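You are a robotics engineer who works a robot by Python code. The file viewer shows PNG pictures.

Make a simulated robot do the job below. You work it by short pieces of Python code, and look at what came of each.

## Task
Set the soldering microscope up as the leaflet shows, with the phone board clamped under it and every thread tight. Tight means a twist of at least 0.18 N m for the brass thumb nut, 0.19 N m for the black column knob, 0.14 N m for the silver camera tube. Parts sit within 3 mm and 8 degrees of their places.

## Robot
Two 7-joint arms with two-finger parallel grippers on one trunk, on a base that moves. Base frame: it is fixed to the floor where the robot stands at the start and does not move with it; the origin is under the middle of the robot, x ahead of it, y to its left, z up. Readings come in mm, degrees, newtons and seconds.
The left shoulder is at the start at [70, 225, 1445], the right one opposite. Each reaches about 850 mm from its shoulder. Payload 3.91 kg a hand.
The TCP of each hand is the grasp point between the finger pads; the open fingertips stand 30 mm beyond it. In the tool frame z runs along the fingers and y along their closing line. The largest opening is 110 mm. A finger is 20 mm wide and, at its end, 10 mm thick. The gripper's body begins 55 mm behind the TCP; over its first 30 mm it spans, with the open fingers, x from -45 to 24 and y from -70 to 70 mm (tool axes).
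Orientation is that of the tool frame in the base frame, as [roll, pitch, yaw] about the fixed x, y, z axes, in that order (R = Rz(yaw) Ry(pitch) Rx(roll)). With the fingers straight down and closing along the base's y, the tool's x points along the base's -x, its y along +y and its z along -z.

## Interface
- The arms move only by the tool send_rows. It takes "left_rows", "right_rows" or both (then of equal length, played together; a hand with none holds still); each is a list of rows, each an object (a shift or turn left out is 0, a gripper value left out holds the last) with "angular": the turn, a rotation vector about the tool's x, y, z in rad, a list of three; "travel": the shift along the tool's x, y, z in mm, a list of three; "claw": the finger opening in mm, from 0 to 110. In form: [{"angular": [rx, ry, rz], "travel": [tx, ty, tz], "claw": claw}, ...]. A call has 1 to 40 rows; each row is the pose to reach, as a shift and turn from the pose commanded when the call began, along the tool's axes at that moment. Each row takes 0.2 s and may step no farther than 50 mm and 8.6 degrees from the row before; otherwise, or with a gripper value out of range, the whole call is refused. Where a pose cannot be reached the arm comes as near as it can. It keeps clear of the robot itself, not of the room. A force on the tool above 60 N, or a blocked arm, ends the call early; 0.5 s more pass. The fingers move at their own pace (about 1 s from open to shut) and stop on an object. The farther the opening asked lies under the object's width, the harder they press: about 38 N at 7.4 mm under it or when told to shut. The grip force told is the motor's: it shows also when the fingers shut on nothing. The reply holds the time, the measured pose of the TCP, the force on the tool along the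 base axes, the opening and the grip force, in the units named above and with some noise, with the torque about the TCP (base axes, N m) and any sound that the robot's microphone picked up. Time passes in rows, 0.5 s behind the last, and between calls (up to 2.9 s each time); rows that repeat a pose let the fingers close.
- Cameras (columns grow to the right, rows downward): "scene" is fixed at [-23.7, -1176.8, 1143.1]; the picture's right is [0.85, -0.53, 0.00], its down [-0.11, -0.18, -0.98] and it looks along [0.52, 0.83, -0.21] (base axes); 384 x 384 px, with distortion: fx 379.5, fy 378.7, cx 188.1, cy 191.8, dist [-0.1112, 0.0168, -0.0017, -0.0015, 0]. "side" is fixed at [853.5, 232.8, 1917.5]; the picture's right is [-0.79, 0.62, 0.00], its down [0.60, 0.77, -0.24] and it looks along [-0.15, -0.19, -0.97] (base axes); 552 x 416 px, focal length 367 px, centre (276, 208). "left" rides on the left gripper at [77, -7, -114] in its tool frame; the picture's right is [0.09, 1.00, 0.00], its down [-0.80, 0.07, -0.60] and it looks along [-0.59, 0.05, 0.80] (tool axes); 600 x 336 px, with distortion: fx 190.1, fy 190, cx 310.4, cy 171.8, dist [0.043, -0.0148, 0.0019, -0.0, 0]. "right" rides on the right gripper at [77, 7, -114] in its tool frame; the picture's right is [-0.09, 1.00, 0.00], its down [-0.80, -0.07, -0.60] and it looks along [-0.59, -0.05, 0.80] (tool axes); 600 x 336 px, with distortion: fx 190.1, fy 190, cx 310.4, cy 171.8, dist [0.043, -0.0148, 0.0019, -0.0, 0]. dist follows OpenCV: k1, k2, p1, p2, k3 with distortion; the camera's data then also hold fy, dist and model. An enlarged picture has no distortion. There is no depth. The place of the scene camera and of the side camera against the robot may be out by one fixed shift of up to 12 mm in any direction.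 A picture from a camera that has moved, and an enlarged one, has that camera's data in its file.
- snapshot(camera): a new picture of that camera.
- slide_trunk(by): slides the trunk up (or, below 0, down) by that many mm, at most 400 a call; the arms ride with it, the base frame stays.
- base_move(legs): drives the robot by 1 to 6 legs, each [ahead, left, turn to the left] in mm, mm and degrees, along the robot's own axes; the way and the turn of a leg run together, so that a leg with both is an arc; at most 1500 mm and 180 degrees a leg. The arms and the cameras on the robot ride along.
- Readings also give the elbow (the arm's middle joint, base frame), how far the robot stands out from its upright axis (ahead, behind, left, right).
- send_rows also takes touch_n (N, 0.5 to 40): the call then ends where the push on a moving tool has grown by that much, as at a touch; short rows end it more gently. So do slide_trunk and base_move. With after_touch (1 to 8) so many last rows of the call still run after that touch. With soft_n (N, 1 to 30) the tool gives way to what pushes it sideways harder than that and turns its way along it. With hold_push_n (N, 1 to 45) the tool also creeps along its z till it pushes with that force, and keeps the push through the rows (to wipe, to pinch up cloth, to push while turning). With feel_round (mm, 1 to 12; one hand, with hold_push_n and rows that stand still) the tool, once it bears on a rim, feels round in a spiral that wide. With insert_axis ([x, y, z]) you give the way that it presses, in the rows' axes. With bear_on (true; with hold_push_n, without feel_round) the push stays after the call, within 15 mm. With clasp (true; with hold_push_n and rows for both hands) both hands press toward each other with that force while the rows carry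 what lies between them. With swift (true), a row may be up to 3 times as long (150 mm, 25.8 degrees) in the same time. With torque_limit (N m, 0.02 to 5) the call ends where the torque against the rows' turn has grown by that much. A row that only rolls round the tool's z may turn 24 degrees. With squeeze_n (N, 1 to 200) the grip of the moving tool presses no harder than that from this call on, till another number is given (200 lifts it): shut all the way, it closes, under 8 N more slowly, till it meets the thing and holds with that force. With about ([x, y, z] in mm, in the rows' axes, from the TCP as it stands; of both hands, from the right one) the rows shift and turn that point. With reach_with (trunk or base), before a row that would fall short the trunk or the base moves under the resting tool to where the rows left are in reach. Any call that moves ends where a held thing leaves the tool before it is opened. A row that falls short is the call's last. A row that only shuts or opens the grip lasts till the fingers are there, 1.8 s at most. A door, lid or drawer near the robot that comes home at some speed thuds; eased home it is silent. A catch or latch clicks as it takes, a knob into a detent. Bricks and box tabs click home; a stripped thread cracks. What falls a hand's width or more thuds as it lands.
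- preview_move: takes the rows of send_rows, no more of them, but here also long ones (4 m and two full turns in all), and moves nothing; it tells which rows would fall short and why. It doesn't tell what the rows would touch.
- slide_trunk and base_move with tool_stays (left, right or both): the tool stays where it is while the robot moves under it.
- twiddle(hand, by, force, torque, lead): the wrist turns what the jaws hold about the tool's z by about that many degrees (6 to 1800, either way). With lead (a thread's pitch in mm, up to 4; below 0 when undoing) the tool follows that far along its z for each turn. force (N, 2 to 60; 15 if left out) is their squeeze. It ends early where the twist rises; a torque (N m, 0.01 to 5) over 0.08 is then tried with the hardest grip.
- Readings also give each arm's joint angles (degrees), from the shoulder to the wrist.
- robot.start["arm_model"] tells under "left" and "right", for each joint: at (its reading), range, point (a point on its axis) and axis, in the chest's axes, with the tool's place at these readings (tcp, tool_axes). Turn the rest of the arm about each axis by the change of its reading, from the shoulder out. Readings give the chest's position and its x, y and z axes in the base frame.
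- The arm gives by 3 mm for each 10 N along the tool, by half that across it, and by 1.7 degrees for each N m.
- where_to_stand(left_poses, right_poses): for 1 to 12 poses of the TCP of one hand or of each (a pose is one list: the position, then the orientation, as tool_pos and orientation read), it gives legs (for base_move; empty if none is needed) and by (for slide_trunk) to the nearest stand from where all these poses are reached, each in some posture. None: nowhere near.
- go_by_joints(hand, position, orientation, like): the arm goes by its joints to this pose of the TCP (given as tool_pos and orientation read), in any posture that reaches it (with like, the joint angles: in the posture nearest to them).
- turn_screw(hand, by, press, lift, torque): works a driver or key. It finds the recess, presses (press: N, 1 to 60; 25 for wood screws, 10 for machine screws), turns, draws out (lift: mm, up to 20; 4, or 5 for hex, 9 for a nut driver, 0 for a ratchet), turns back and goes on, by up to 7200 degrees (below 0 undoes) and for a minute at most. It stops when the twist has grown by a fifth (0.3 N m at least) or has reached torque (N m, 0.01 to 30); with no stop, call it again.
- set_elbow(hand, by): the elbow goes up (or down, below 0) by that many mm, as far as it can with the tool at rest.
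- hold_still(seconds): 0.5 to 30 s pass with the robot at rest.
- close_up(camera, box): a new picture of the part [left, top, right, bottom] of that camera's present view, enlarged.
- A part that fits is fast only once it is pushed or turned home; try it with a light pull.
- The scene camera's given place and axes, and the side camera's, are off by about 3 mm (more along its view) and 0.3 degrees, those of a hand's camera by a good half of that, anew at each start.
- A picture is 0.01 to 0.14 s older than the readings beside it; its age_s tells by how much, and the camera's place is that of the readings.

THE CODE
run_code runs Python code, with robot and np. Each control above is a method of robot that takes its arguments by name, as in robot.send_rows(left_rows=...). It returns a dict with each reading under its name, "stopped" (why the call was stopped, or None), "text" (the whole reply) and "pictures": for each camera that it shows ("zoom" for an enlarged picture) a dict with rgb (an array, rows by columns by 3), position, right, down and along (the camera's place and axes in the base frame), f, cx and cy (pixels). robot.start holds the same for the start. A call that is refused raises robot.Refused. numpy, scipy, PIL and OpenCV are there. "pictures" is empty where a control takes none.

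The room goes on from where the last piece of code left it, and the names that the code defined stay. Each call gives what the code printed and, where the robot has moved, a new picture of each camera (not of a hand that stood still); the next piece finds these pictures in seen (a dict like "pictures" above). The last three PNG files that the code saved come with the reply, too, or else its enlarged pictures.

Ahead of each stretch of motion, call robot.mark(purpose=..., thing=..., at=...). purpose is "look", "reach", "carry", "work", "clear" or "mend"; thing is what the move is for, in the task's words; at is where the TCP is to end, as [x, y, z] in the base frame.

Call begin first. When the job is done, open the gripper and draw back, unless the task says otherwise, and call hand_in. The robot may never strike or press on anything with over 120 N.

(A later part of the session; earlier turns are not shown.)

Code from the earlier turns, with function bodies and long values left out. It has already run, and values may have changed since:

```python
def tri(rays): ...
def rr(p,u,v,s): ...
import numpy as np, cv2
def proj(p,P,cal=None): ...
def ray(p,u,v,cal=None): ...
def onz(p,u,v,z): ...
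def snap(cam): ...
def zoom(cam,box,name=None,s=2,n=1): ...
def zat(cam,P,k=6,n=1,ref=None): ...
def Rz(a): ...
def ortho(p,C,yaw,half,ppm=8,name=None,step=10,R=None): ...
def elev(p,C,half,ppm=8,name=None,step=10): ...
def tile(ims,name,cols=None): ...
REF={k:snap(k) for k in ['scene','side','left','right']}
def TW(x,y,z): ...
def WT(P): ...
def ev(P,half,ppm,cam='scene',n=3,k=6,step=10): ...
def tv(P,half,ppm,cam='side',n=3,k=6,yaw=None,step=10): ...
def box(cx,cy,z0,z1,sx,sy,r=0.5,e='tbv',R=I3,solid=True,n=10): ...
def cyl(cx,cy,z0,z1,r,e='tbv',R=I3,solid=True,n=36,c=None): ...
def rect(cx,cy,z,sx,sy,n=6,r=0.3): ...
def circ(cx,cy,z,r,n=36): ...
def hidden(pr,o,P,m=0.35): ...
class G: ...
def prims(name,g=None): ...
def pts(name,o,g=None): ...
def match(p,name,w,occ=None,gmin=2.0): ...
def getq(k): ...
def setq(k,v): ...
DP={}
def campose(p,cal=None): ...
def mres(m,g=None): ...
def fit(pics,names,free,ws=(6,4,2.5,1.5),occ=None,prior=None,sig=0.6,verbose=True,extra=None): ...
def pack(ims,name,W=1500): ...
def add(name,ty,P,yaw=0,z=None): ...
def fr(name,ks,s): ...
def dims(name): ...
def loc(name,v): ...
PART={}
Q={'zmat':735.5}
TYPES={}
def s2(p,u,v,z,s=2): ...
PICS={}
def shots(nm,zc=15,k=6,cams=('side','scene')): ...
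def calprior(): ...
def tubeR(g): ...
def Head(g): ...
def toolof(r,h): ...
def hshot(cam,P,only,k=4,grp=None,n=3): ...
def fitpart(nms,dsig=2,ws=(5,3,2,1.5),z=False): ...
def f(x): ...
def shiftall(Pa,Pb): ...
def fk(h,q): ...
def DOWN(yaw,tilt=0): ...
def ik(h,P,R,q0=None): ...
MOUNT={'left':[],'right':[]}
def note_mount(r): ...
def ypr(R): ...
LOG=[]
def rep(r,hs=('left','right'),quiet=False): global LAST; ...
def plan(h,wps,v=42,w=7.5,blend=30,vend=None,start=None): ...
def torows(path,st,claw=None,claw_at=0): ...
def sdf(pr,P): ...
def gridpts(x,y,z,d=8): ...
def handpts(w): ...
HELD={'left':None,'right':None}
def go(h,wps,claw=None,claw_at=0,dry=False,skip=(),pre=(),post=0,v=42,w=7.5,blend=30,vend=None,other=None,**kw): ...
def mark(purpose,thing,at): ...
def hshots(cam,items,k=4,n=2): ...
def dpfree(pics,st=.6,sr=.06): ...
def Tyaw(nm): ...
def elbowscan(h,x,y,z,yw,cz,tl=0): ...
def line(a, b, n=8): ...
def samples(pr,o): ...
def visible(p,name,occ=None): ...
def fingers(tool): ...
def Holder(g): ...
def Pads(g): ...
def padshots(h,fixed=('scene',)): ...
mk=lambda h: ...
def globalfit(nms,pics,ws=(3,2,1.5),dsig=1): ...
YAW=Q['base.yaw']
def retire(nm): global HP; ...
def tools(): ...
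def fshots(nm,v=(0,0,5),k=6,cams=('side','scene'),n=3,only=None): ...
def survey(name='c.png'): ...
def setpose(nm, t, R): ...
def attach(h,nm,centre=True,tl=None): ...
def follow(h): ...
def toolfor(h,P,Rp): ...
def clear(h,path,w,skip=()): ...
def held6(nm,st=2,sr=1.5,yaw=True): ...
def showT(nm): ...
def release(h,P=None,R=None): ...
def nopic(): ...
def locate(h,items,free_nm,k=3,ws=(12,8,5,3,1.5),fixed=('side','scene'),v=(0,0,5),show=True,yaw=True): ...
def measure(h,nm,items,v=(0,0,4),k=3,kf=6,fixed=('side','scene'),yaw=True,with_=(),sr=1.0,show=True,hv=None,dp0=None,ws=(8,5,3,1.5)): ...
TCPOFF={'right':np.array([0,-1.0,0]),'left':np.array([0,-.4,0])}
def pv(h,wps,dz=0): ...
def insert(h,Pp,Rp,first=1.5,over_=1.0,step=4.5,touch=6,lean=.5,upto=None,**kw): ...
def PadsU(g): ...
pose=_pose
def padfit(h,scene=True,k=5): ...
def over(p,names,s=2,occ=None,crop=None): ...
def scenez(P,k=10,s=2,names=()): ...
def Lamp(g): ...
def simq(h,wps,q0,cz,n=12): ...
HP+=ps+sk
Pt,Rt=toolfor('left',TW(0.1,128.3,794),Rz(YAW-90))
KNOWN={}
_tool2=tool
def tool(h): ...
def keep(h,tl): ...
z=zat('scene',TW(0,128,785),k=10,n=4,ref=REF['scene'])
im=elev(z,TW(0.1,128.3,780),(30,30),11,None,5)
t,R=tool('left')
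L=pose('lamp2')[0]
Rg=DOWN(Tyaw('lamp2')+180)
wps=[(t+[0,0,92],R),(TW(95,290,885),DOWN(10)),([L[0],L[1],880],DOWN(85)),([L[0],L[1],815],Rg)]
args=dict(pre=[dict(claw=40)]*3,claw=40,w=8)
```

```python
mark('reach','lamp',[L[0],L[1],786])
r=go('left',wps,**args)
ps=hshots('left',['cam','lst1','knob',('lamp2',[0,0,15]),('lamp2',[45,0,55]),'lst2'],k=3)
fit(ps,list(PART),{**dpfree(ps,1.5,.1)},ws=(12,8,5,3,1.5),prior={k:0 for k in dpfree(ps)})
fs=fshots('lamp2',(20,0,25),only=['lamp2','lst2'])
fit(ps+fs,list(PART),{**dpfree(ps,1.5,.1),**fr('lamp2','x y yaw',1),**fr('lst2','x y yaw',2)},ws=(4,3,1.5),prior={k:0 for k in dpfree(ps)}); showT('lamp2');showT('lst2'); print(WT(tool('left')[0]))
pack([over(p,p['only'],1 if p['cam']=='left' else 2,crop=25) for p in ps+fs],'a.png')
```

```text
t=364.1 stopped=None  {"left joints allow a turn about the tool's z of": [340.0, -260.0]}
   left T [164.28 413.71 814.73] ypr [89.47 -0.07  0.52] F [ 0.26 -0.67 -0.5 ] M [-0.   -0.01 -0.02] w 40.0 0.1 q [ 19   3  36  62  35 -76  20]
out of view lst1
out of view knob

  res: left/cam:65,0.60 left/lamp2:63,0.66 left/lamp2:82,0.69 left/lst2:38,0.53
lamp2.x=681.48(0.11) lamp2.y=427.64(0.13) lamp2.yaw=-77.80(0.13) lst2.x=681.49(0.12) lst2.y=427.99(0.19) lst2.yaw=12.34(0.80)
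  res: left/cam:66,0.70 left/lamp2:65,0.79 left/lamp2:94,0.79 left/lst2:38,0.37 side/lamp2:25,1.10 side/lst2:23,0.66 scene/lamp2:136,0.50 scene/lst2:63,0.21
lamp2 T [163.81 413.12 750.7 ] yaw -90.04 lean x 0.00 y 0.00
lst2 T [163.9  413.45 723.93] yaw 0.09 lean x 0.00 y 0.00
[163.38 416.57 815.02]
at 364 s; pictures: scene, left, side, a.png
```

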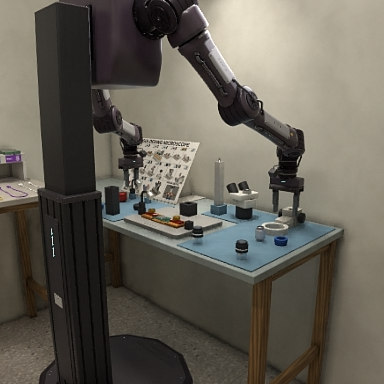

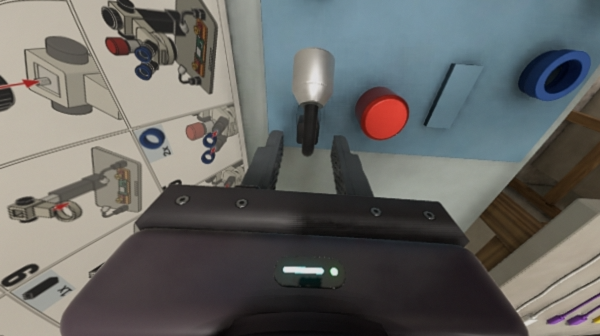

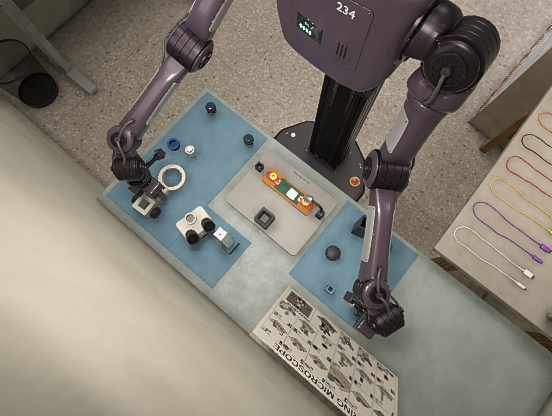

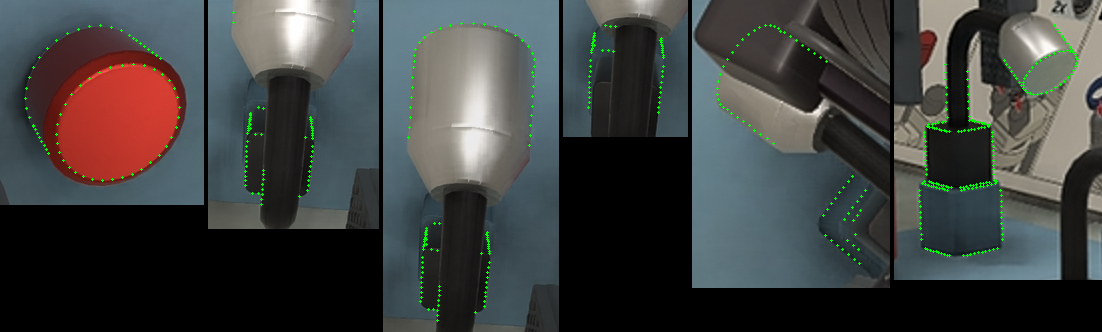

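```python
HP+=ps
d,ims=padfit('left',k=4.5); print(DP['l%d'%len(LOG)]); pack(ims,'a.png')
print(np.mean(MOUNT['left'],0),np.mean(MOUNT['right'],0))
print({k:np.round(v[:3],1).tolist() for k,v in DP.items()})
```

```text
pads.x=680.40(0.05) pads.y=430.15(0.12) pads.z=815.26(0.20) pads.d=0.78(0.05)
  res: left/pads:66,0.50 scene/pads:47,0.18
left pads in tool [ 0.78  0.07 -0.23]
[ 0.62  2.45  1.49 -0.04  0.02  0.08]
[  76.59   -7.25 -113.56   -0.52   -0.47    1.43] [  77.72    6.55 -114.8    -0.48   -0.53    1.6 ]
{'r3': [0.2, -0.2, -0.3], 'l3': [0.3, -0.2, -0.3], 'r4': [-0.2, 0.4, 0.8], 'l4': [-0.4, -0.1, 0.2], 'l0': [0.5, 0.2, -0.0], 'r0': [-0.4, 0.2, -0.2], 'r6': [0.2, -0.4, -0.3], 'r7': [0.5, -0.7, -0.5], 'r9': [0.8, -0.7, -0.8], 'r10': [0.3, -0.6, -0.3], 'l10': [-0.4, -0.0, 0.1], 'l11': [-1.2, -0.2, 0.3], 'l13': [-2.6, -0.2, -1.0], 'l14': [-1.2, -0.0, -0.5], 'r14': [-0.7, 0.4, 0.1], 'r15': [0.3, 0.7, 0.6], 'r17': [1.4, 1.0, -0.8], 'r18': [0.2, 0.2, -0.1], 'r19': [0.9, 1.3, -0.4], 'r21': [0.1, -0.4, 0.3], 'r22': [-0.6, 0.3, 0.5], 'r24': [1.1, -1.2, -0.7], 'r25': [1.5, -0.5, -1.3], 'l25': [-0.8, -0.7, -1.1], 'r26': [-0.3, -1.3, -0.7], 'l26': [0.0, 1.0, 0.1], 'r27': [-0.8, -0.8, -1.0], 'l27': [-1.6, 0.4, -0.0], 'l29': [-0.5, -0.0, 0.3], 'l30': [-0.7, -0.3, 1.6], 'l31': [0.0, 2.5, 0.4], 'l33': [-1.1, -0.3, -1.0], 'r34': [0.6, -1.8, -0.7], 'r35': [0.9, -1.7, -0.1], 'l39': [0.0, 0.5, 0.7], 'l40': [-1.7, -0.5, 0.2], 'l42': [-0.1, 0.6, 1.1], 'l43': [-1.6, 0.6, 0.1], 'l44': [0.6, 2.4, 1.5]}
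at 364 s; pictures: a.png
```

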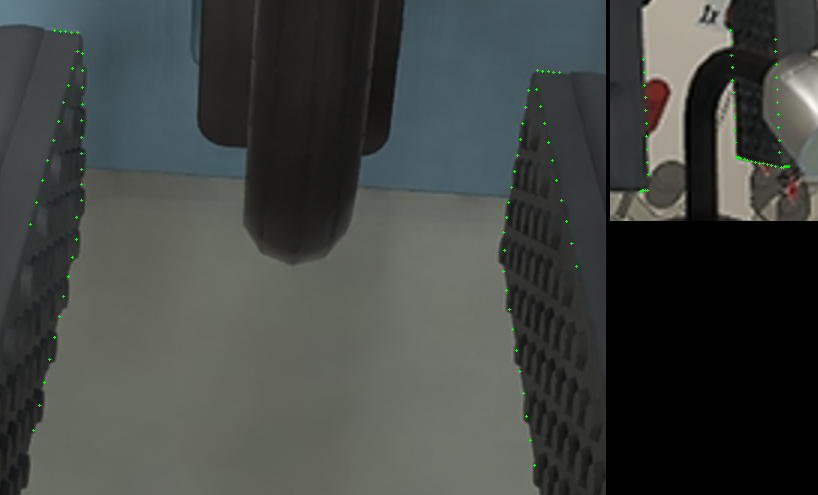

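```python
TCPOFF['left']=np.array([.7,-.35,-.2])
L=pose('lamp2')[0]; Rg=DOWN(Tyaw('lamp2')+180)
r=go('left',[([L[0],L[1],786],Rg)],v=12)
ps=hshots('left',['cam',('lamp2',[0,0,15]),('lamp2',[45,0,55]),'cupL'],k=3)
fit(ps,list(PART),{**dpfree(ps,1.5,.1)},ws=(12,8,5,3,1.5),prior={k:0 for k in dpfree(ps)})
t,R=tool('left'); d=R.T@(pose('lamp2')[0]-t); print(d,ypr(R))
if abs(d[0])<3 and abs(d[1])<1.6:
    r=rep(robot.send_rows(left_rows=[dict(claw=0)]),['left']); keep('left',(t,R))
    attach('left','lamp2',tl=(t,R)); HELD['left'][1][1]=0
    Pt,Rt=toolfor('left',TW(0,-128.3,794),Rz(YAW+90))
    wps=[(t+[0,0,36],R),(t+[0,0,75],R),(TW(125,110,875),DOWN(-10)),(TW(15,-120,862),DOWN(-86)),(Pt+[0,0,14],Rt),(Pt,Rt)]
    go('left',wps,dry=True,v=36,w=8)
nopic()
```

```text
t=365.8 stopped=None  {"left joints allow a turn about the tool's z of": [360.0, -250.0]}
   left T [165.34 410.49 786.47] ypr [89.91 -0.03 -0.18] F [-0.13 -0.59  0.1 ] M [ 0.03 -0.03  0.02] w 40.0 0.0 q [ 21   3  39  55  32 -70  21]

  res: left/cam:76,0.64 left/lamp2:63,0.83 left/lamp2:79,0.80 left/cupL:90,0.23
[ 0.56 -0.35 35.43] [89.99 -0.05 -0.22]
t=366.8 stopped=None  {'left_mean force': [0.14, -0.3, 0.18], 'right_mean force': [0.04, 0.11, 0.05], "left joints allow a turn about the tool's z of": [360.0, -250.0]}
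   left T [165.63 410.08 786.38] ypr [89.9  -0.01 -0.12] F [ 0.59 -0.13 -0.5 ] M [-0.   -0.01  0.  ] w 19.1 38.4 q [ 21   3  39  55  32 -70  21]
lamp2 in tool [ 0.56 -0.35 35.43]
left 28 rows; clear *lst2:-6 *base:4 *mat:12 lst2:17 cam:27 *clamp1:32
   every row is in reach
at 367 s; pictures: scene, left, side, a.png
```

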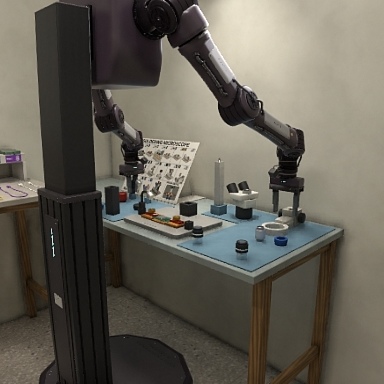

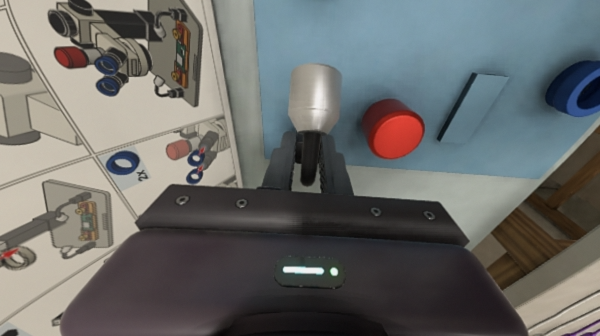

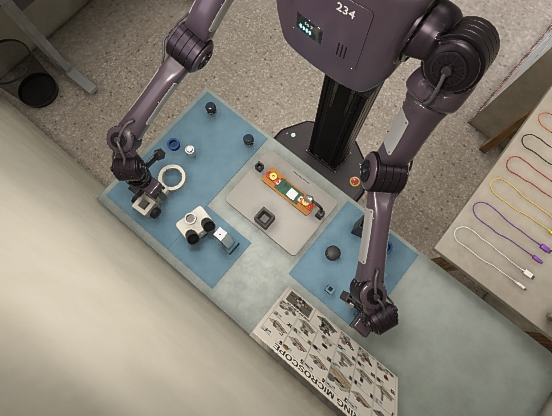

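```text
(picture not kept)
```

```python
wps[-1]=(Pt+[0,0,1.5],Rt)
mark('carry','lamp',Pt)
r=go('left',wps,v=36,w=8)
ps,hp,fs=measure('left','lamp2',[('base',[0,-128,20]),('holder',[0,-60,10]),'board',('base',[125,0,30])],v=(0,0,0),hv=[(0,0,10),(50,0,55)],sr=.5,k=3.5)
```

```text
t=372.8 stopped=None  {"left joints allow a turn about the tool's z of": [270.0, -110.0]}
   left T [   2.75 -132.22  828.84] ypr [-89.91  -0.18  -0.17] F [ 0.46  0.72 -0.5 ] M [-0.03 -0.01 -0.02] w 19.1 37.9 q [  0   2 -55  86  -8 -84 -27]
out of view board
out of view base
lamp2.x=638.46(0.14) lamp2.y=-140.82(0.14) lamp2.z=794.21(0.12) lamp2.rx=0.24(0.13) lamp2.ry=-0.02(0.19) lamp2.yaw=102.60(0.16)
  res: left/base:12,0.53 left/holder:24,0.51 left/lamp2:21,0.34 left/lamp2:31,0.47 side/lamp2:64,0.48 scene/lamp2:80,0.33
DP [-1.37  0.64 -0.41 -0.13 -0.09 -0.02] vs carried [-0.05 -0.69 -0.29] tool [   1.22 -132.9   829.72] [-89.95  -0.11  -0.03]
lamp2 T [   1.18 -133.28  794.21] yaw 90.35 lean x -0.07 y -0.23
at 373 s; pictures: scene, left, side, a.png
```

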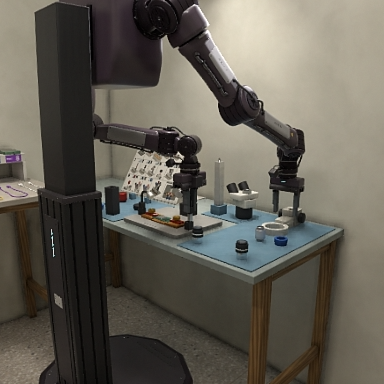

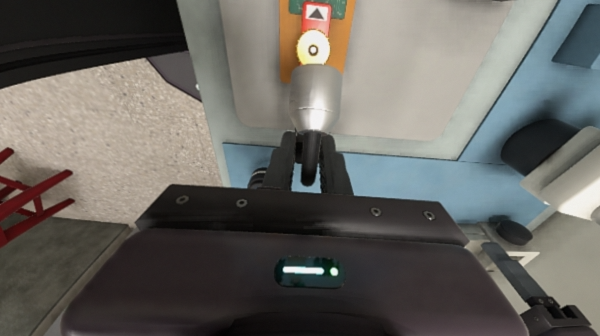

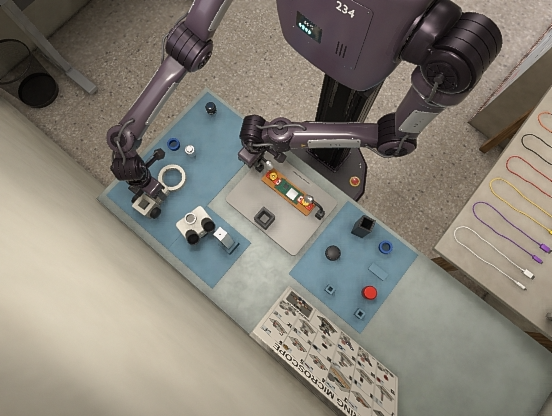

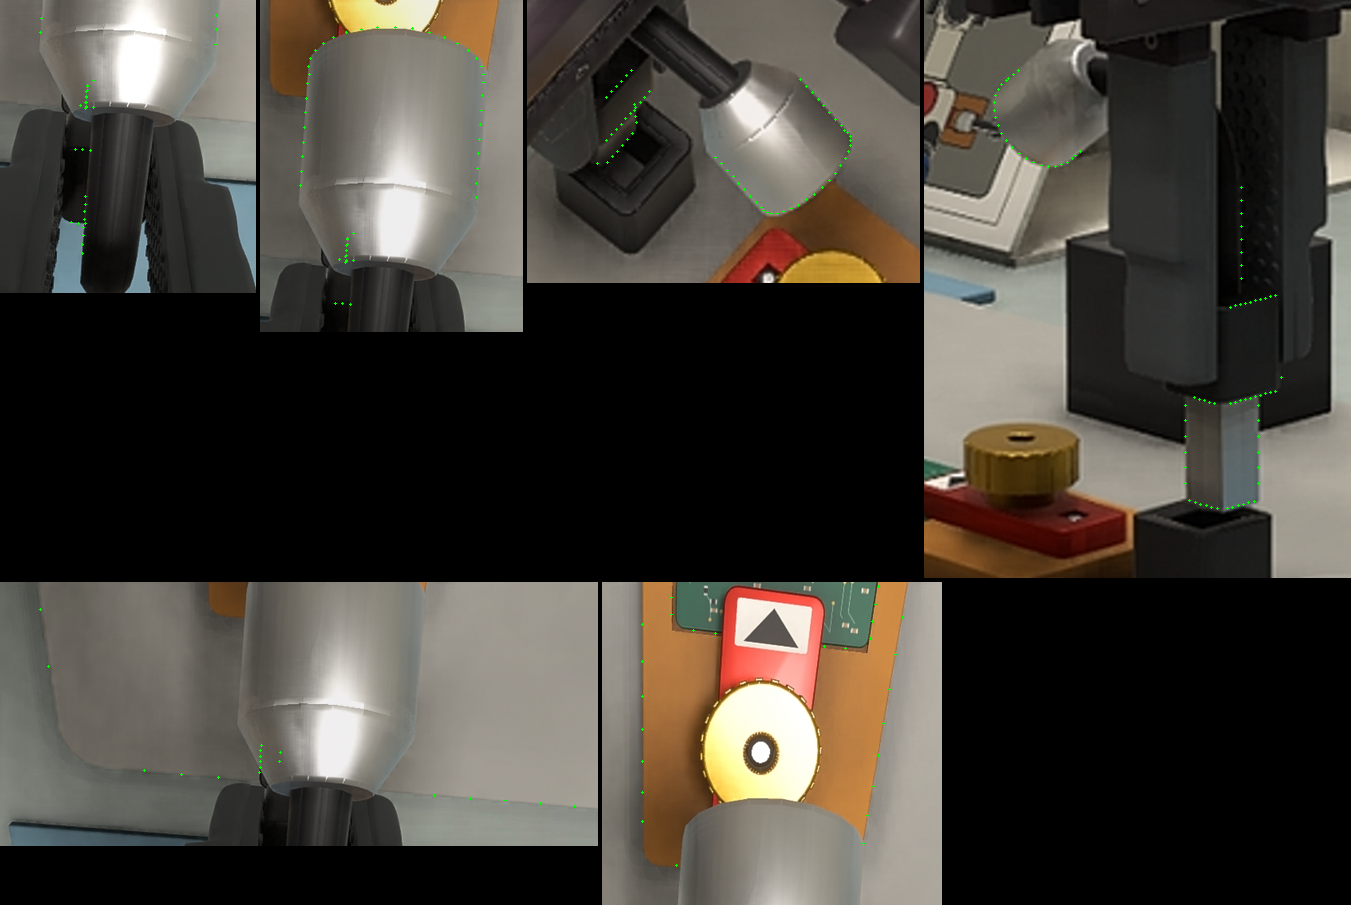

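```python
mark('carry','lamp',TW(0,-128.3,799))
r=insert('left',TW(0,-128.35,764),Rz(YAW+90),first=1.5,over_=1.5,touch=8,lean=.7)
fs=fshots('lamp2',(20,0,25)); fit(fs,['lamp2'],held6('lamp2',1.5,.4),ws=(5,3,1.5)); showT('lamp2')
pack([over(p,p['only'],2,crop=60) for p in fs],'a.png')
```

```text
to go 30.2 lateral [-1.18  4.93  0.  ]
t=375.3 stopped=None  {"left joints allow a turn about the tool's z of": [270.0, -90.0]}
   left T [  -0.19 -127.51  799.32] ypr [-90.22   0.17   0.13] F [0.45 0.21 3.1 ] M [0.08 0.03 0.01] w 19.1 38.1 q [  0   2 -55  81  -4 -79 -31]
lamp2 T [  -0.4  -127.98  763.82] yaw 90.08 lean x 0.21 y -0.07
lamp2.x=636.10(0.37) lamp2.y=-135.53(0.21) lamp2.z=764.28(0.17) lamp2.rx=0.14(0.19) lamp2.ry=0.19(0.35) lamp2.yaw=102.48(0.29)
  res: side/lamp2:50,0.45 scene/lamp2:54,0.44
lamp2 T [  -0.   -127.61  764.28] yaw 90.23 lean x 0.15 y -0.18
at 375 s; pictures: scene, left, side, a.png
```

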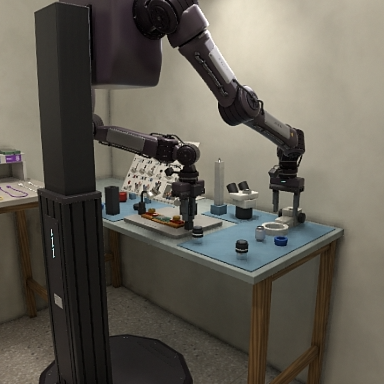

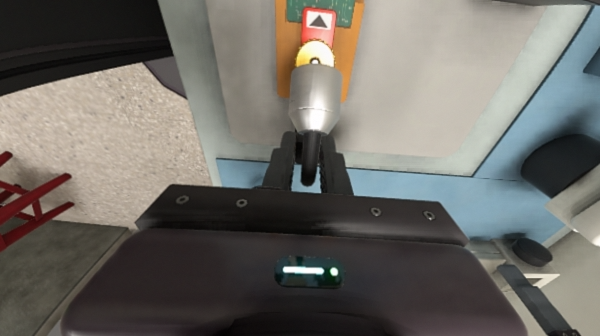

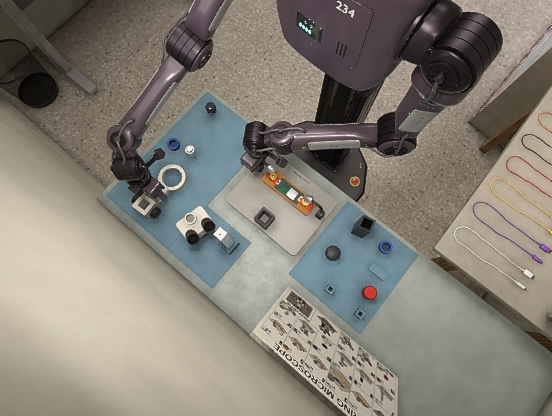

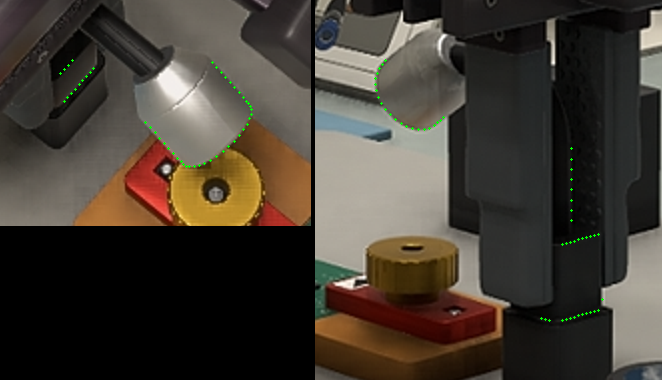

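```python
release('left',TW(0,-128.3,764.1),Rz(YAW+90))
top=Q['col.z']+Q['Col.h']; Q['col.z']=724; Q['Col.h']=top-724; Q['Col.h2']=224; Q['Col.z0']=0; print(top)
TYPES['Col']=lambda g:[box(0,0,g('z0'),g('h'),g('s'),g('s'),1,'tbv',n=20),cyl(0,0,g('h'),g('h2'),g('r'),'v'),circ(0,0,g('h2'),g('r2',2.6),12)]
fs=fshots('col',(0,0,190),only=['col'])+fshots('col',(0,0,70),only=['col','colst'])
prims('col')
fit(fs,['col','colst'],{**fr('col','x y yaw',1),'Col.s':.5,'Col.h':1,'Col.h2':1.5,'Col.r':.3,'Col.r2':.5},ws=(4,2.5,1.5)); showT('col')
pack([over(p,p['only'],2,crop=20) for p in fs[:2]],'a.png')
t,R=tool('left'); C=pose('col')[0]; Rg=DOWN(Tyaw('col')-90)
wps=[(t+[0,0,110],R),([C[0],C[1],1000],Rg),([C[0],C[1],950],Rg)]
args=dict(pre=[dict(claw=46)]*3,claw=46)
go('left',wps,dry=True,**args)
print(pv('left',[(0,-128,900,-90),(259,-37,1000,-90),(259,-37,915,-90),(259,-37,965,-90),(125,0,985,-90),(125,0,929,-90),(125,0,1000,-90),(-48,258,900,-77),(-48,258,854,-77)]))
```

```text
933.0300880085224
col.x=869.97(0.05) col.y=8.07(0.07) col.yaw=14.23(0.35) Col.s=26.96(0.09) Col.h=209.36(0.11) Col.h2=223.70(0.28) Col.r=3.81(0.09) Col.r2=2.90(0.11)
  res: side/col:143,0.49 scene/col:131,0.64 side/col:143,0.50 side/colst:70,0.43 scene/col:36,0.91 scene/colst:69,0.17
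col T [259.01 -36.89 724.  ] yaw 1.98 lean x 0.00 y 0.00
left 16 rows; clear col:10 lamp2:13 base:21 clamp1:38 holder:39 nutR:43
   every row is in reach
every row is in reach
at 375 s; pictures: scene, side, a.png
```

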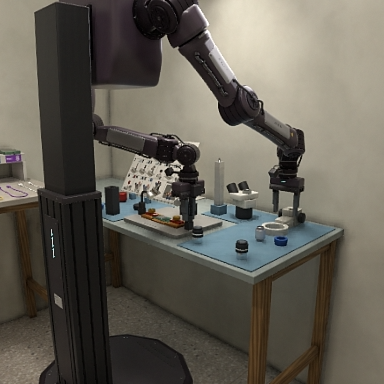

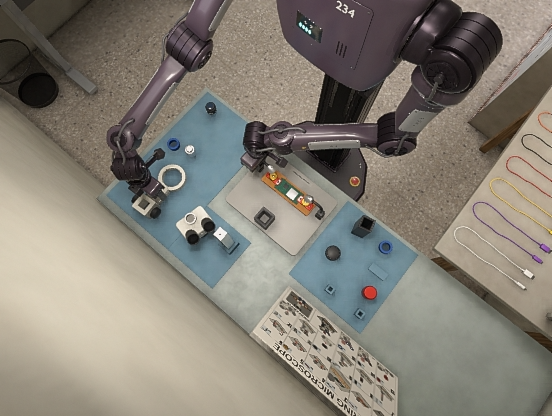

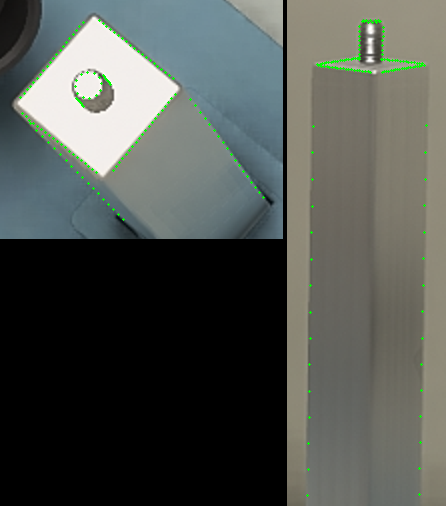

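```python
Q['col.yaw']=YAW; Rg=DOWN(-90)
wps=[(t+[0,0,110],R),([C[0],C[1],1005],Rg),([C[0],C[1],950],Rg)]
mark('reach','column',[C[0],C[1],915])
r=go('left',wps,**args)
ps=hshots('left',[('base',[125,0,30]),'colst','knob','lst1','nutL'],k=3.5)
fit(ps,list(PART),{**dpfree(ps,1.5,.1)},ws=(12,8,5,3,1.5),prior={k:0 for k in dpfree(ps)})
p2=hshots('left',[('col',[0,0,205]),('col',[0,0,90])],k=4); fs=fshots('col',(0,0,150),cams=('scene',))+fshots('col',(0,0,70),cams=('side',))
fit(ps+p2+fs,list(PART),{**dpfree(ps,1.5,.1),**fr('col','x y yaw',1),'Col.s':.3},ws=(6,4,2.5,1.5),prior={k:0 for k in dpfree(ps)}); showT('col'); print(WT(tool('left')[0]))
pack([over(p,p['only'],1.3,crop=25) for p in p2+ps[:2]],'a.png')
```

```text
t=383.0 stopped=None  {"left joints allow a turn about the tool's z of": [250.0, -130.0]}
   left T [259.01 -35.45 949.06] ypr [-90.26  -0.22   0.04] F [-0.14  0.75 -0.5 ] M [ 0.02 -0.01 -0.04] w 46.0 0.1 q [  80    4 -110   59  -67    2   57]
out of view lst1
out of view nutL

  res: left/base:111,0.40 left/colst:52,0.55
col.x=870.19(0.14) col.y=8.39(0.20) col.yaw=12.29(0.31) Col.s=26.99(0.10)
  res: left/base:111,0.38 left/colst:52,0.50 left/col:84,0.52 left/col:39,0.36 scene/col:109,0.65 side/col:6,0.68
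col T [259.29 -36.62 724.  ] yaw 0.04 lean x 0.00 y 0.00
[258.38 -34.35 947.28]
at 383 s; pictures: scene, left, side, a.png
```

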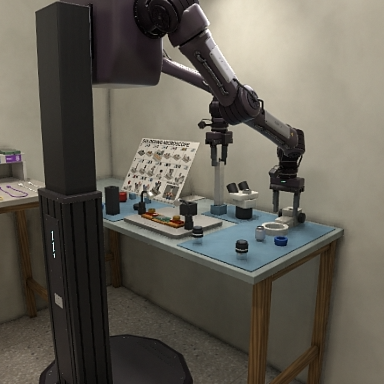

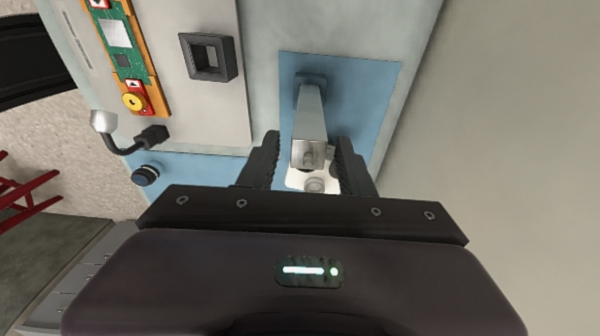

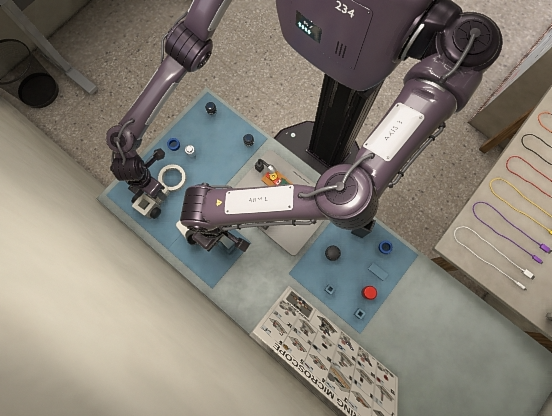

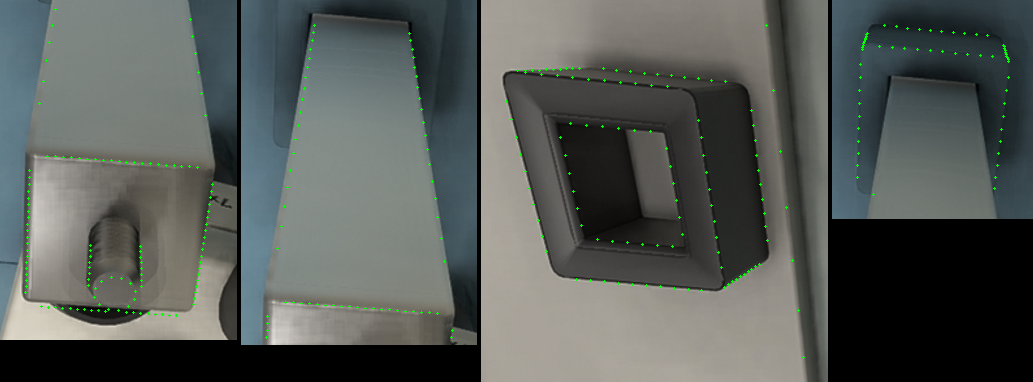

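```python
HP+=ps
C=pose('col')[0]
r=go('left',[([C[0],C[1],915],DOWN(-90))],v=14)
ps=hshots('left',[('base',[125,0,30]),'colst',('col',[0,0,205]),('col',[0,0,90])],k=3.5)
fit(ps,list(PART),{**dpfree(ps,1.5,.1)},ws=(12,8,5,3,1.5),prior={k:0 for k in dpfree(ps)})
t,R=tool('left'); d=R.T@(loc('col',[0,0,191])-t); print(d,ypr(R))
if abs(d[0])<3 and abs(d[1])<1.6:
    r=rep(robot.send_rows(left_rows=[dict(claw=0)]),['left']); keep('left',(t,R))
    attach('left','col',tl=(t,R))
    Pt,Rt=toolfor('left',TW(Q['Base.cc'],0,789),Rz(YAW))
    wps=[(t+[0,0,48],R),(t+[0,0,76],R),(Pt+[0,0,11],Rt),(Pt,Rt)]
    go('left',wps,dry=True,v=22)
nopic()
```

```text
t=384.6 stopped=None  {"left joints allow a turn about the tool's z of": [250.0, -210.0]}
   left T [261.21 -36.42 916.1 ] ypr [-89.85  -0.02  -0.13] F [0.02 1.02 0.6 ] M [ 0.01 -0.   -0.01] w 46.0 0.1 q [  77    1 -111   53  -65    2   55]

  res: left/base:110,0.31 left/colst:49,0.54 left/col:50,0.70 left/col:28,0.63
[ 0.64 -0.67 -0.01] [-89.79   0.24  -0.14]
t=385.9 stopped=None  {'left_mean force': [-0.1, 0.3, 0.21], 'right_mean force': [-0.03, -0.22, 0.14], "left joints allow a turn about the tool's z of": [250.0, -210.0]}
   left T [260.75 -36.04 917.16] ypr [-89.85   0.15  -0.36] F [ 0.15 -0.24  0.  ] M [0.   0.01 0.01] w 27.9 37.8 q [  77    1 -112   52  -65    2   54]
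col in tool [  0.18   0.12 190.99]
left 13 rows; clear *colst:-11 *base:6 *mat:6 *head:33 head:58 wall:89
   every row is in reach
at 386 s; pictures: scene, left, side, a.png
```

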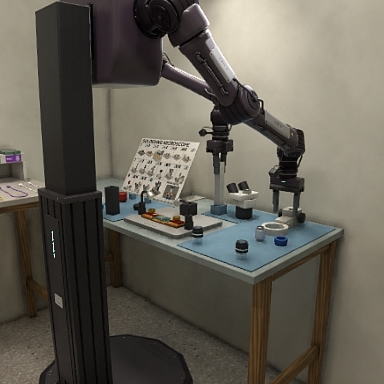

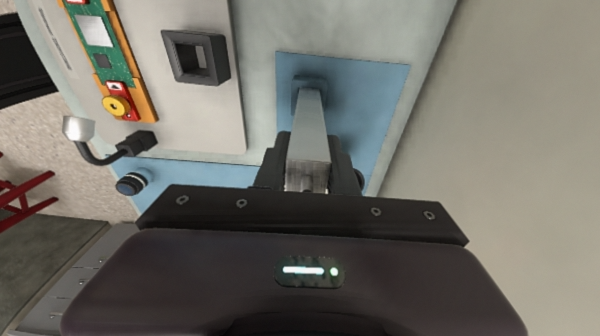

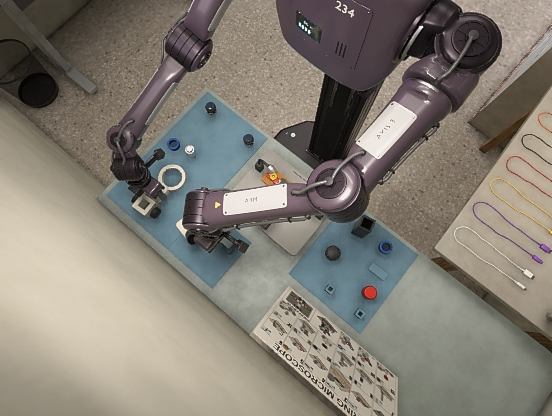

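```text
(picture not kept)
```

```python
mark('carry','column',Pt)
wps[-1]=(Pt+[0,0,2],Rt)
r=go('left',wps,v=22)
follow('left')
ps=hshots('left',[('base',[125,0,30]),'knob','nutL',('lamp1',[0,0,0]),('holder',[0,60,10])],k=3.5); z0={k:0 for k in dpfree(ps)}
fit(ps,list(PART),dpfree(ps,1.5,.1),ws=(12,8,5,3,1.5),prior=z0,verbose=False); follow('left'); showT('col')
p2=hshots('left',[('col',[0,0,20]),('col',[0,0,150])],k=4); fs=fshots('col',(0,0,40),cams=('scene',))+fshots('col',(0,0,130),cams=('scene',))+fshots('col',(0,0,30),cams=('side',))
f=held6('col',2,.6); pri={**z0,**{k:Q[k] for k in f}}
fit(p2+fs,['col'],f,ws=(8,5,3),prior=pri,verbose=False)
fit(ps+p2+fs,list(PART),{**f,**dpfree(ps,1.5,.1),'Col.s':.4},ws=(3,1.5),prior=pri); showT('col'); print(WT(tool('left')[0]),ypr(tool('left')[1]))
fs[0]['only']=['col','base']
pack([over(p2[0],['col','base'],1.5).crop((250,60,650,450)),over(fs[0],['col','base'],2.5).crop((280,300,700,850)),over(fs[2],['col'],2,crop=60),over(p2[1],['col'],1,crop=20)],'a.png')
```

```text
t=388.8 stopped=None  {"left joints allow a turn about the tool's z of": [270.0, -100.0]}
   left T [126.28   0.09 983.84] ypr [-89.89   0.12  -0.25] F [ 0.66 -0.25 -4.9 ] M [-0.01  0.   -0.01] w 27.9 38.2 q [  83   23 -106  102  -73  -10   78]
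out of view knob
out of view lamp1
col T [124.77   1.08 793.23] yaw -0.09 lean x -0.04 y -0.12
col.x=730.45(0.12) col.y=15.75(0.12) col.z=792.56(0.13) col.rx=0.09(0.08) col.ry=0.20(0.08) col.yaw=12.14(0.32) Col.s=27.82(0.10)
  res: left/base:74,0.34 left/nutL:73,0.43 left/holder:49,0.27 left/col:54,0.26 left/col:41,0.27 scene/col:42,0.22 scene/col:69,0.21 side/col:45,0.29
col T [124.29   0.22 792.56] yaw -0.11 lean x 0.18 y -0.13
[125.05   0.29 983.8 ] [-89.86   0.16  -0.18]
at 389 s; pictures: scene, left, side, a.png
```

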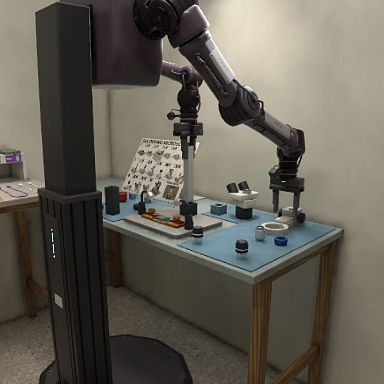

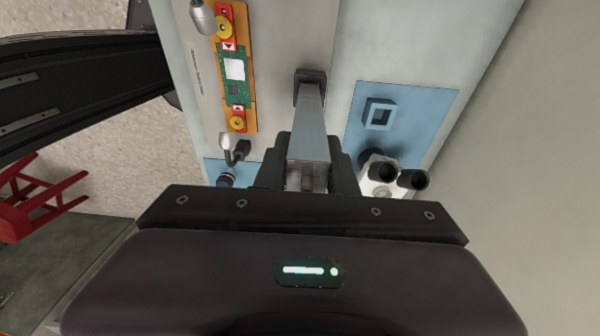

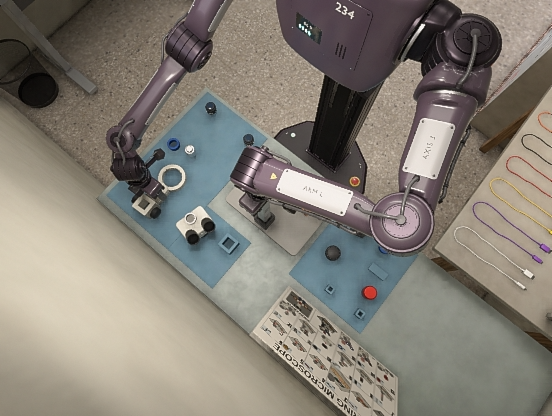

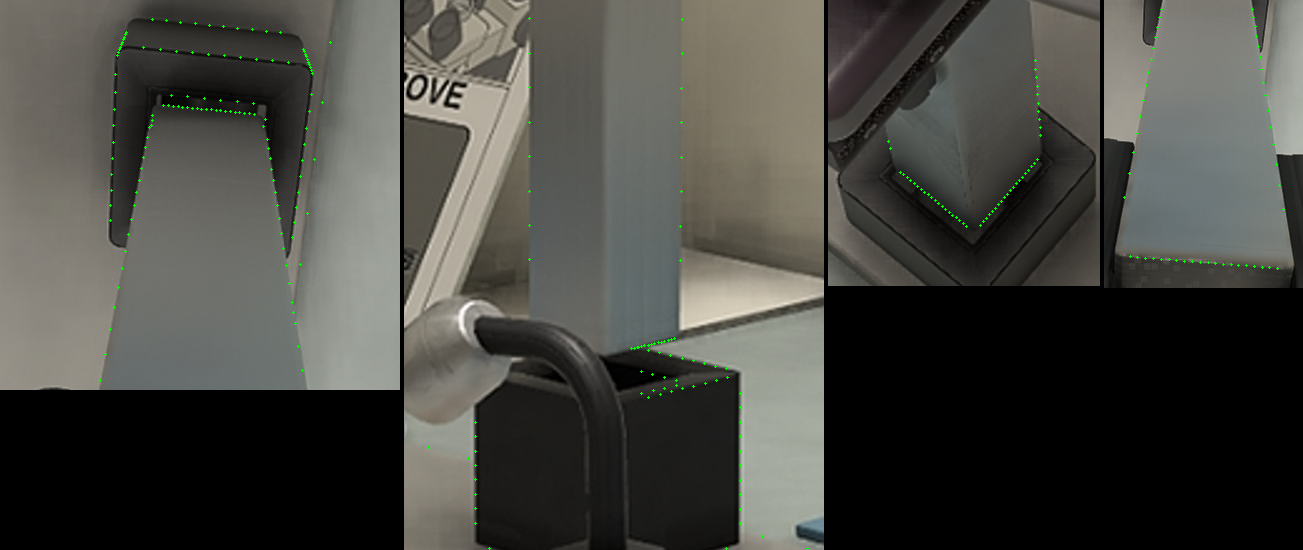

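```python
CC=Q['Base.cc']; print(CC)
mark('carry','column',TW(CC,0,929))
r=insert('left',TW(CC,0,738),Rz(YAW),first=3,over_=1.5,touch=12,lean=1,step=4.8)
fs=fshots('col',(0,0,90),cams=('scene',))+fshots('col',(0,0,190),cams=('scene',))
fit(fs,['col'],{'col.z':2,'col.x':.5,'col.y':.5},ws=(5,3,1.5)); showT('col')
pack([over(p,p['only'],1.5,crop=60) for p in fs],'a.png')
```

```text
125.16336277285647
to go 54.6 lateral [ 0.87 -0.22  0.  ]
t=392.1 stopped=None  {"left joints allow a turn about the tool's z of": [260.0, -110.0]}
   left T [125.79  -0.38 930.61] ypr [-89.91  -0.02  -0.12] F [-1.25  1.81  6.2 ] M [0.24 0.11 0.03] w 27.9 38.6 q [  78   20 -110   95  -66  -14   74]
col T [125.65  -0.66 739.37] yaw -0.15 lean x -0.01 y -0.07
col.z=738.92(0.14) col.x=731.24(0.29) col.y=15.66(0.43)
  res: scene/col:45,0.19 scene/col:54,0.16
col T [125.05  -0.05 738.92] yaw -0.15 lean x -0.01 y -0.07
at 392 s; pictures: scene, left, side, a.png
```

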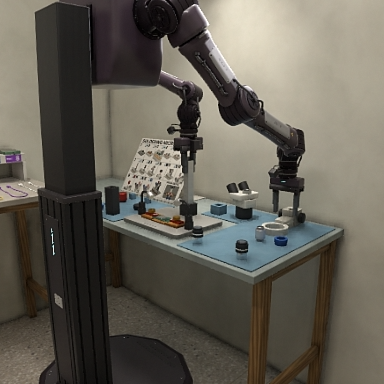

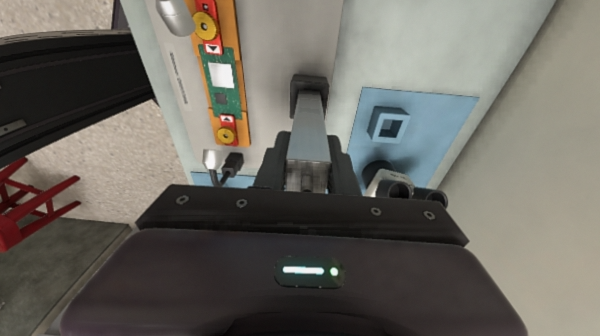

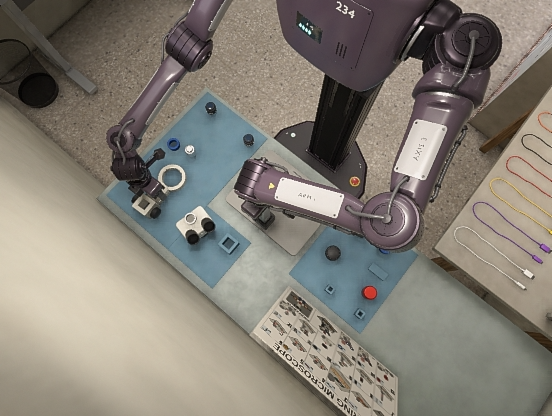

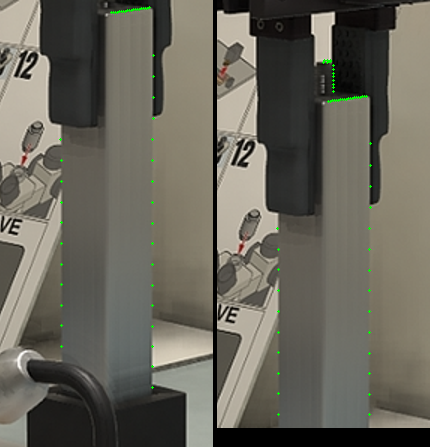

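```python
top=Q['col.z']+Q['Col.h']; Q['Col.h2']+=Q['col.z']-738; Q['Col.h']=top-738
release('left',TW(CC,0,738),Rz(YAW))
TYPES['Sleeve']=lambda g:[box(0,0,0,g('h')-.8,g('s'),g('s'),g('rc',3)),dict(rect(0,0,g('h')-g('cf',2),g('si'),g('si')),up=3.5)]
prims('sleeve'); Q['Sleeve.s']=42
sp=[p for p in PICS['sleeve']+HP if p['only']==['sleeve']]; print(len(sp))
fit(sp,['sleeve'],{**fr('sleeve','x y yaw',1),'Sleeve.s':1,'Sleeve.h':1,'Sleeve.si':1,'Sleeve.cf':1},ws=(4,2.5,1.5)); showT('sleeve')
HP+=locate('right',[('arm',[-125,0,20]),('arm',[-50,0,30]),('head',[0,0,40])],'arm',v=(-60,0,20),show=False)
t,R=tool('left'); S=pose('sleeve')[0]; Rg=DOWN(Tyaw('sleeve')-90); A=loc('arm',[-53,0,0]); Ra=DOWN(Tyaw('arm'))
wps=[(t+[0,0,80],R),([S[0],S[1],960],Rg),([S[0],S[1],880],Rg)]
args=dict(pre=[dict(claw=50)]*3,claw=60,other=dict(wps=[([A[0],A[1],763],Ra)],v=8,skip=['arm']))
go('left',wps,dry=True,**args)
print(pv('left',[(125,0,1010,-90),(-48,258,960,-77),(-48,258,854,-77),(-48,258,940-70,-77),(60,130,1110-70,-85),(125,0,1105-70,-90),(125,0,913-70,-90),(125,0,1000-70,-90),(69,237,850-70,-60),(69,237,762-70,-60)]))
nopic()
```

```text
6
sleeve.x=507.45(0.03) sleeve.y=230.29(0.03) sleeve.yaw=25.71(0.13) Sleeve.s=41.59(0.05) Sleeve.h=110.79(0.07) Sleeve.si=28.73(0.09) Sleeve.cf=2.42(0.12)
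  res: side/sleeve:104,0.27 scene/sleeve:103,0.19 left/sleeve:92,0.21 right/sleeve:102,0.32 left/sleeve:12,0.20 left/sleeve:94,0.66
sleeve T [-48.12 257.17 723.93] yaw 13.47 lean x 0.00 y 0.00
arm.x=1007.73(0.05) arm.y=-254.56(0.07) arm.yaw=16.18(0.04)
  res: right/arm:94,0.21 right/arm:139,0.51 right/head:33,0.70 side/arm:328,0.21 scene/arm:335,0.34
DP [ 0.32 -0.66  0.86  0.04 -0.03  0.03] moved [-0.04 -0.    0.  ] tool [ 283.98 -326.03  804.26] [ 4.17 -0.17 -0.07]
left 17 rows; clear col:15 sleeve:19 lamp1:117 knob:119 cupL:126 mat:126
right 8 rows; clear mat:9 head:70 wall:85 tube:112 cupR:130 colst:204
   every row is in reach
every row is in reach
at 392 s; pictures: scene, side, a.png
```

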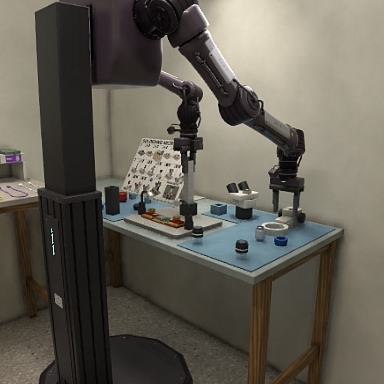

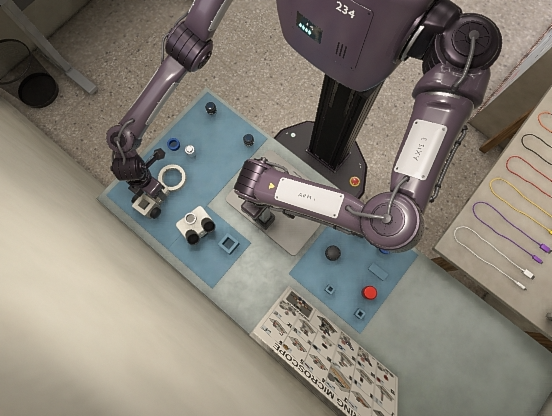

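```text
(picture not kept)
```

```python
mark('reach','black sleeve',[S[0],S[1],854.5])
r=go('left',wps,**args)
HP+=locate('right',[('arm',[-125,0,20]),('arm',[-50,0,30]),('head',[0,0,40])],'arm',v=(-60,0,20),show=False,fixed=('scene',))
t,R=tool('right'); print('arm grip point in tool',R.T@(loc('arm',[-53,0,39])-t))
ps=locate('left',[('sleeve',[0,0,100]),('sleeve',[0,0,30]),'cupL','knob','cam'],'sleeve',v=(0,0,60),fixed=('side',))
```

```text
t=396.9 stopped=None  {"left joints allow a turn about the tool's z of": [220.0, -130.0], "right joints allow a turn about the tool's z of": [220.0, -200.0]}
   left T [-48.03 256.99 876.1 ] ypr [-76.42  -0.24   0.5 ] F [-0.22  0.87 -0.3 ] M [ 0.02 -0.01  0.  ] w 59.9 0.1 q [  69   78 -127  121  -37  -30   43]
   right T [ 287.26 -326.34  764.33] ypr [ 4.18 -0.16 -0.01] F [ 0.59 -0.13 -0.4 ] M [-0.02  0.02  0.01] w 64.7 0.0 q [ 41  11 -17  19 -32 -52  29]
arm.x=1007.73(0.15) arm.y=-254.67(0.16) arm.yaw=16.15(0.06)
  res: right/arm:77,0.28 right/arm:61,0.41 right/head:15,0.51 scene/arm:297,0.33
DP [ 0.66 -1.02 -0.57  0.06 -0.07  0.04] moved [-0.   -0.11  0.  ] tool [ 285.99 -325.83  764.11] [ 4.1  -0.1   0.01]
arm grip point in tool [ 1.01 -0.59  1.18]
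sleeve.x=507.47(0.12) sleeve.y=230.45(0.08) sleeve.yaw=25.93(0.20)
  res: left/sleeve:95,0.35 left/sleeve:95,0.38 left/cupL:58,0.24 left/knob:58,0.79 left/cam:60,0.51 side/sleeve:43,0.42
DP [-0.75 -0.47  0.48  0.03 -0.02 -0.02] moved [0.02 0.17 0.  ] tool [-48.84 256.87 875.39] [-76.42  -0.2    0.48]
at 397 s; pictures: scene, right, left, side, a.png
```

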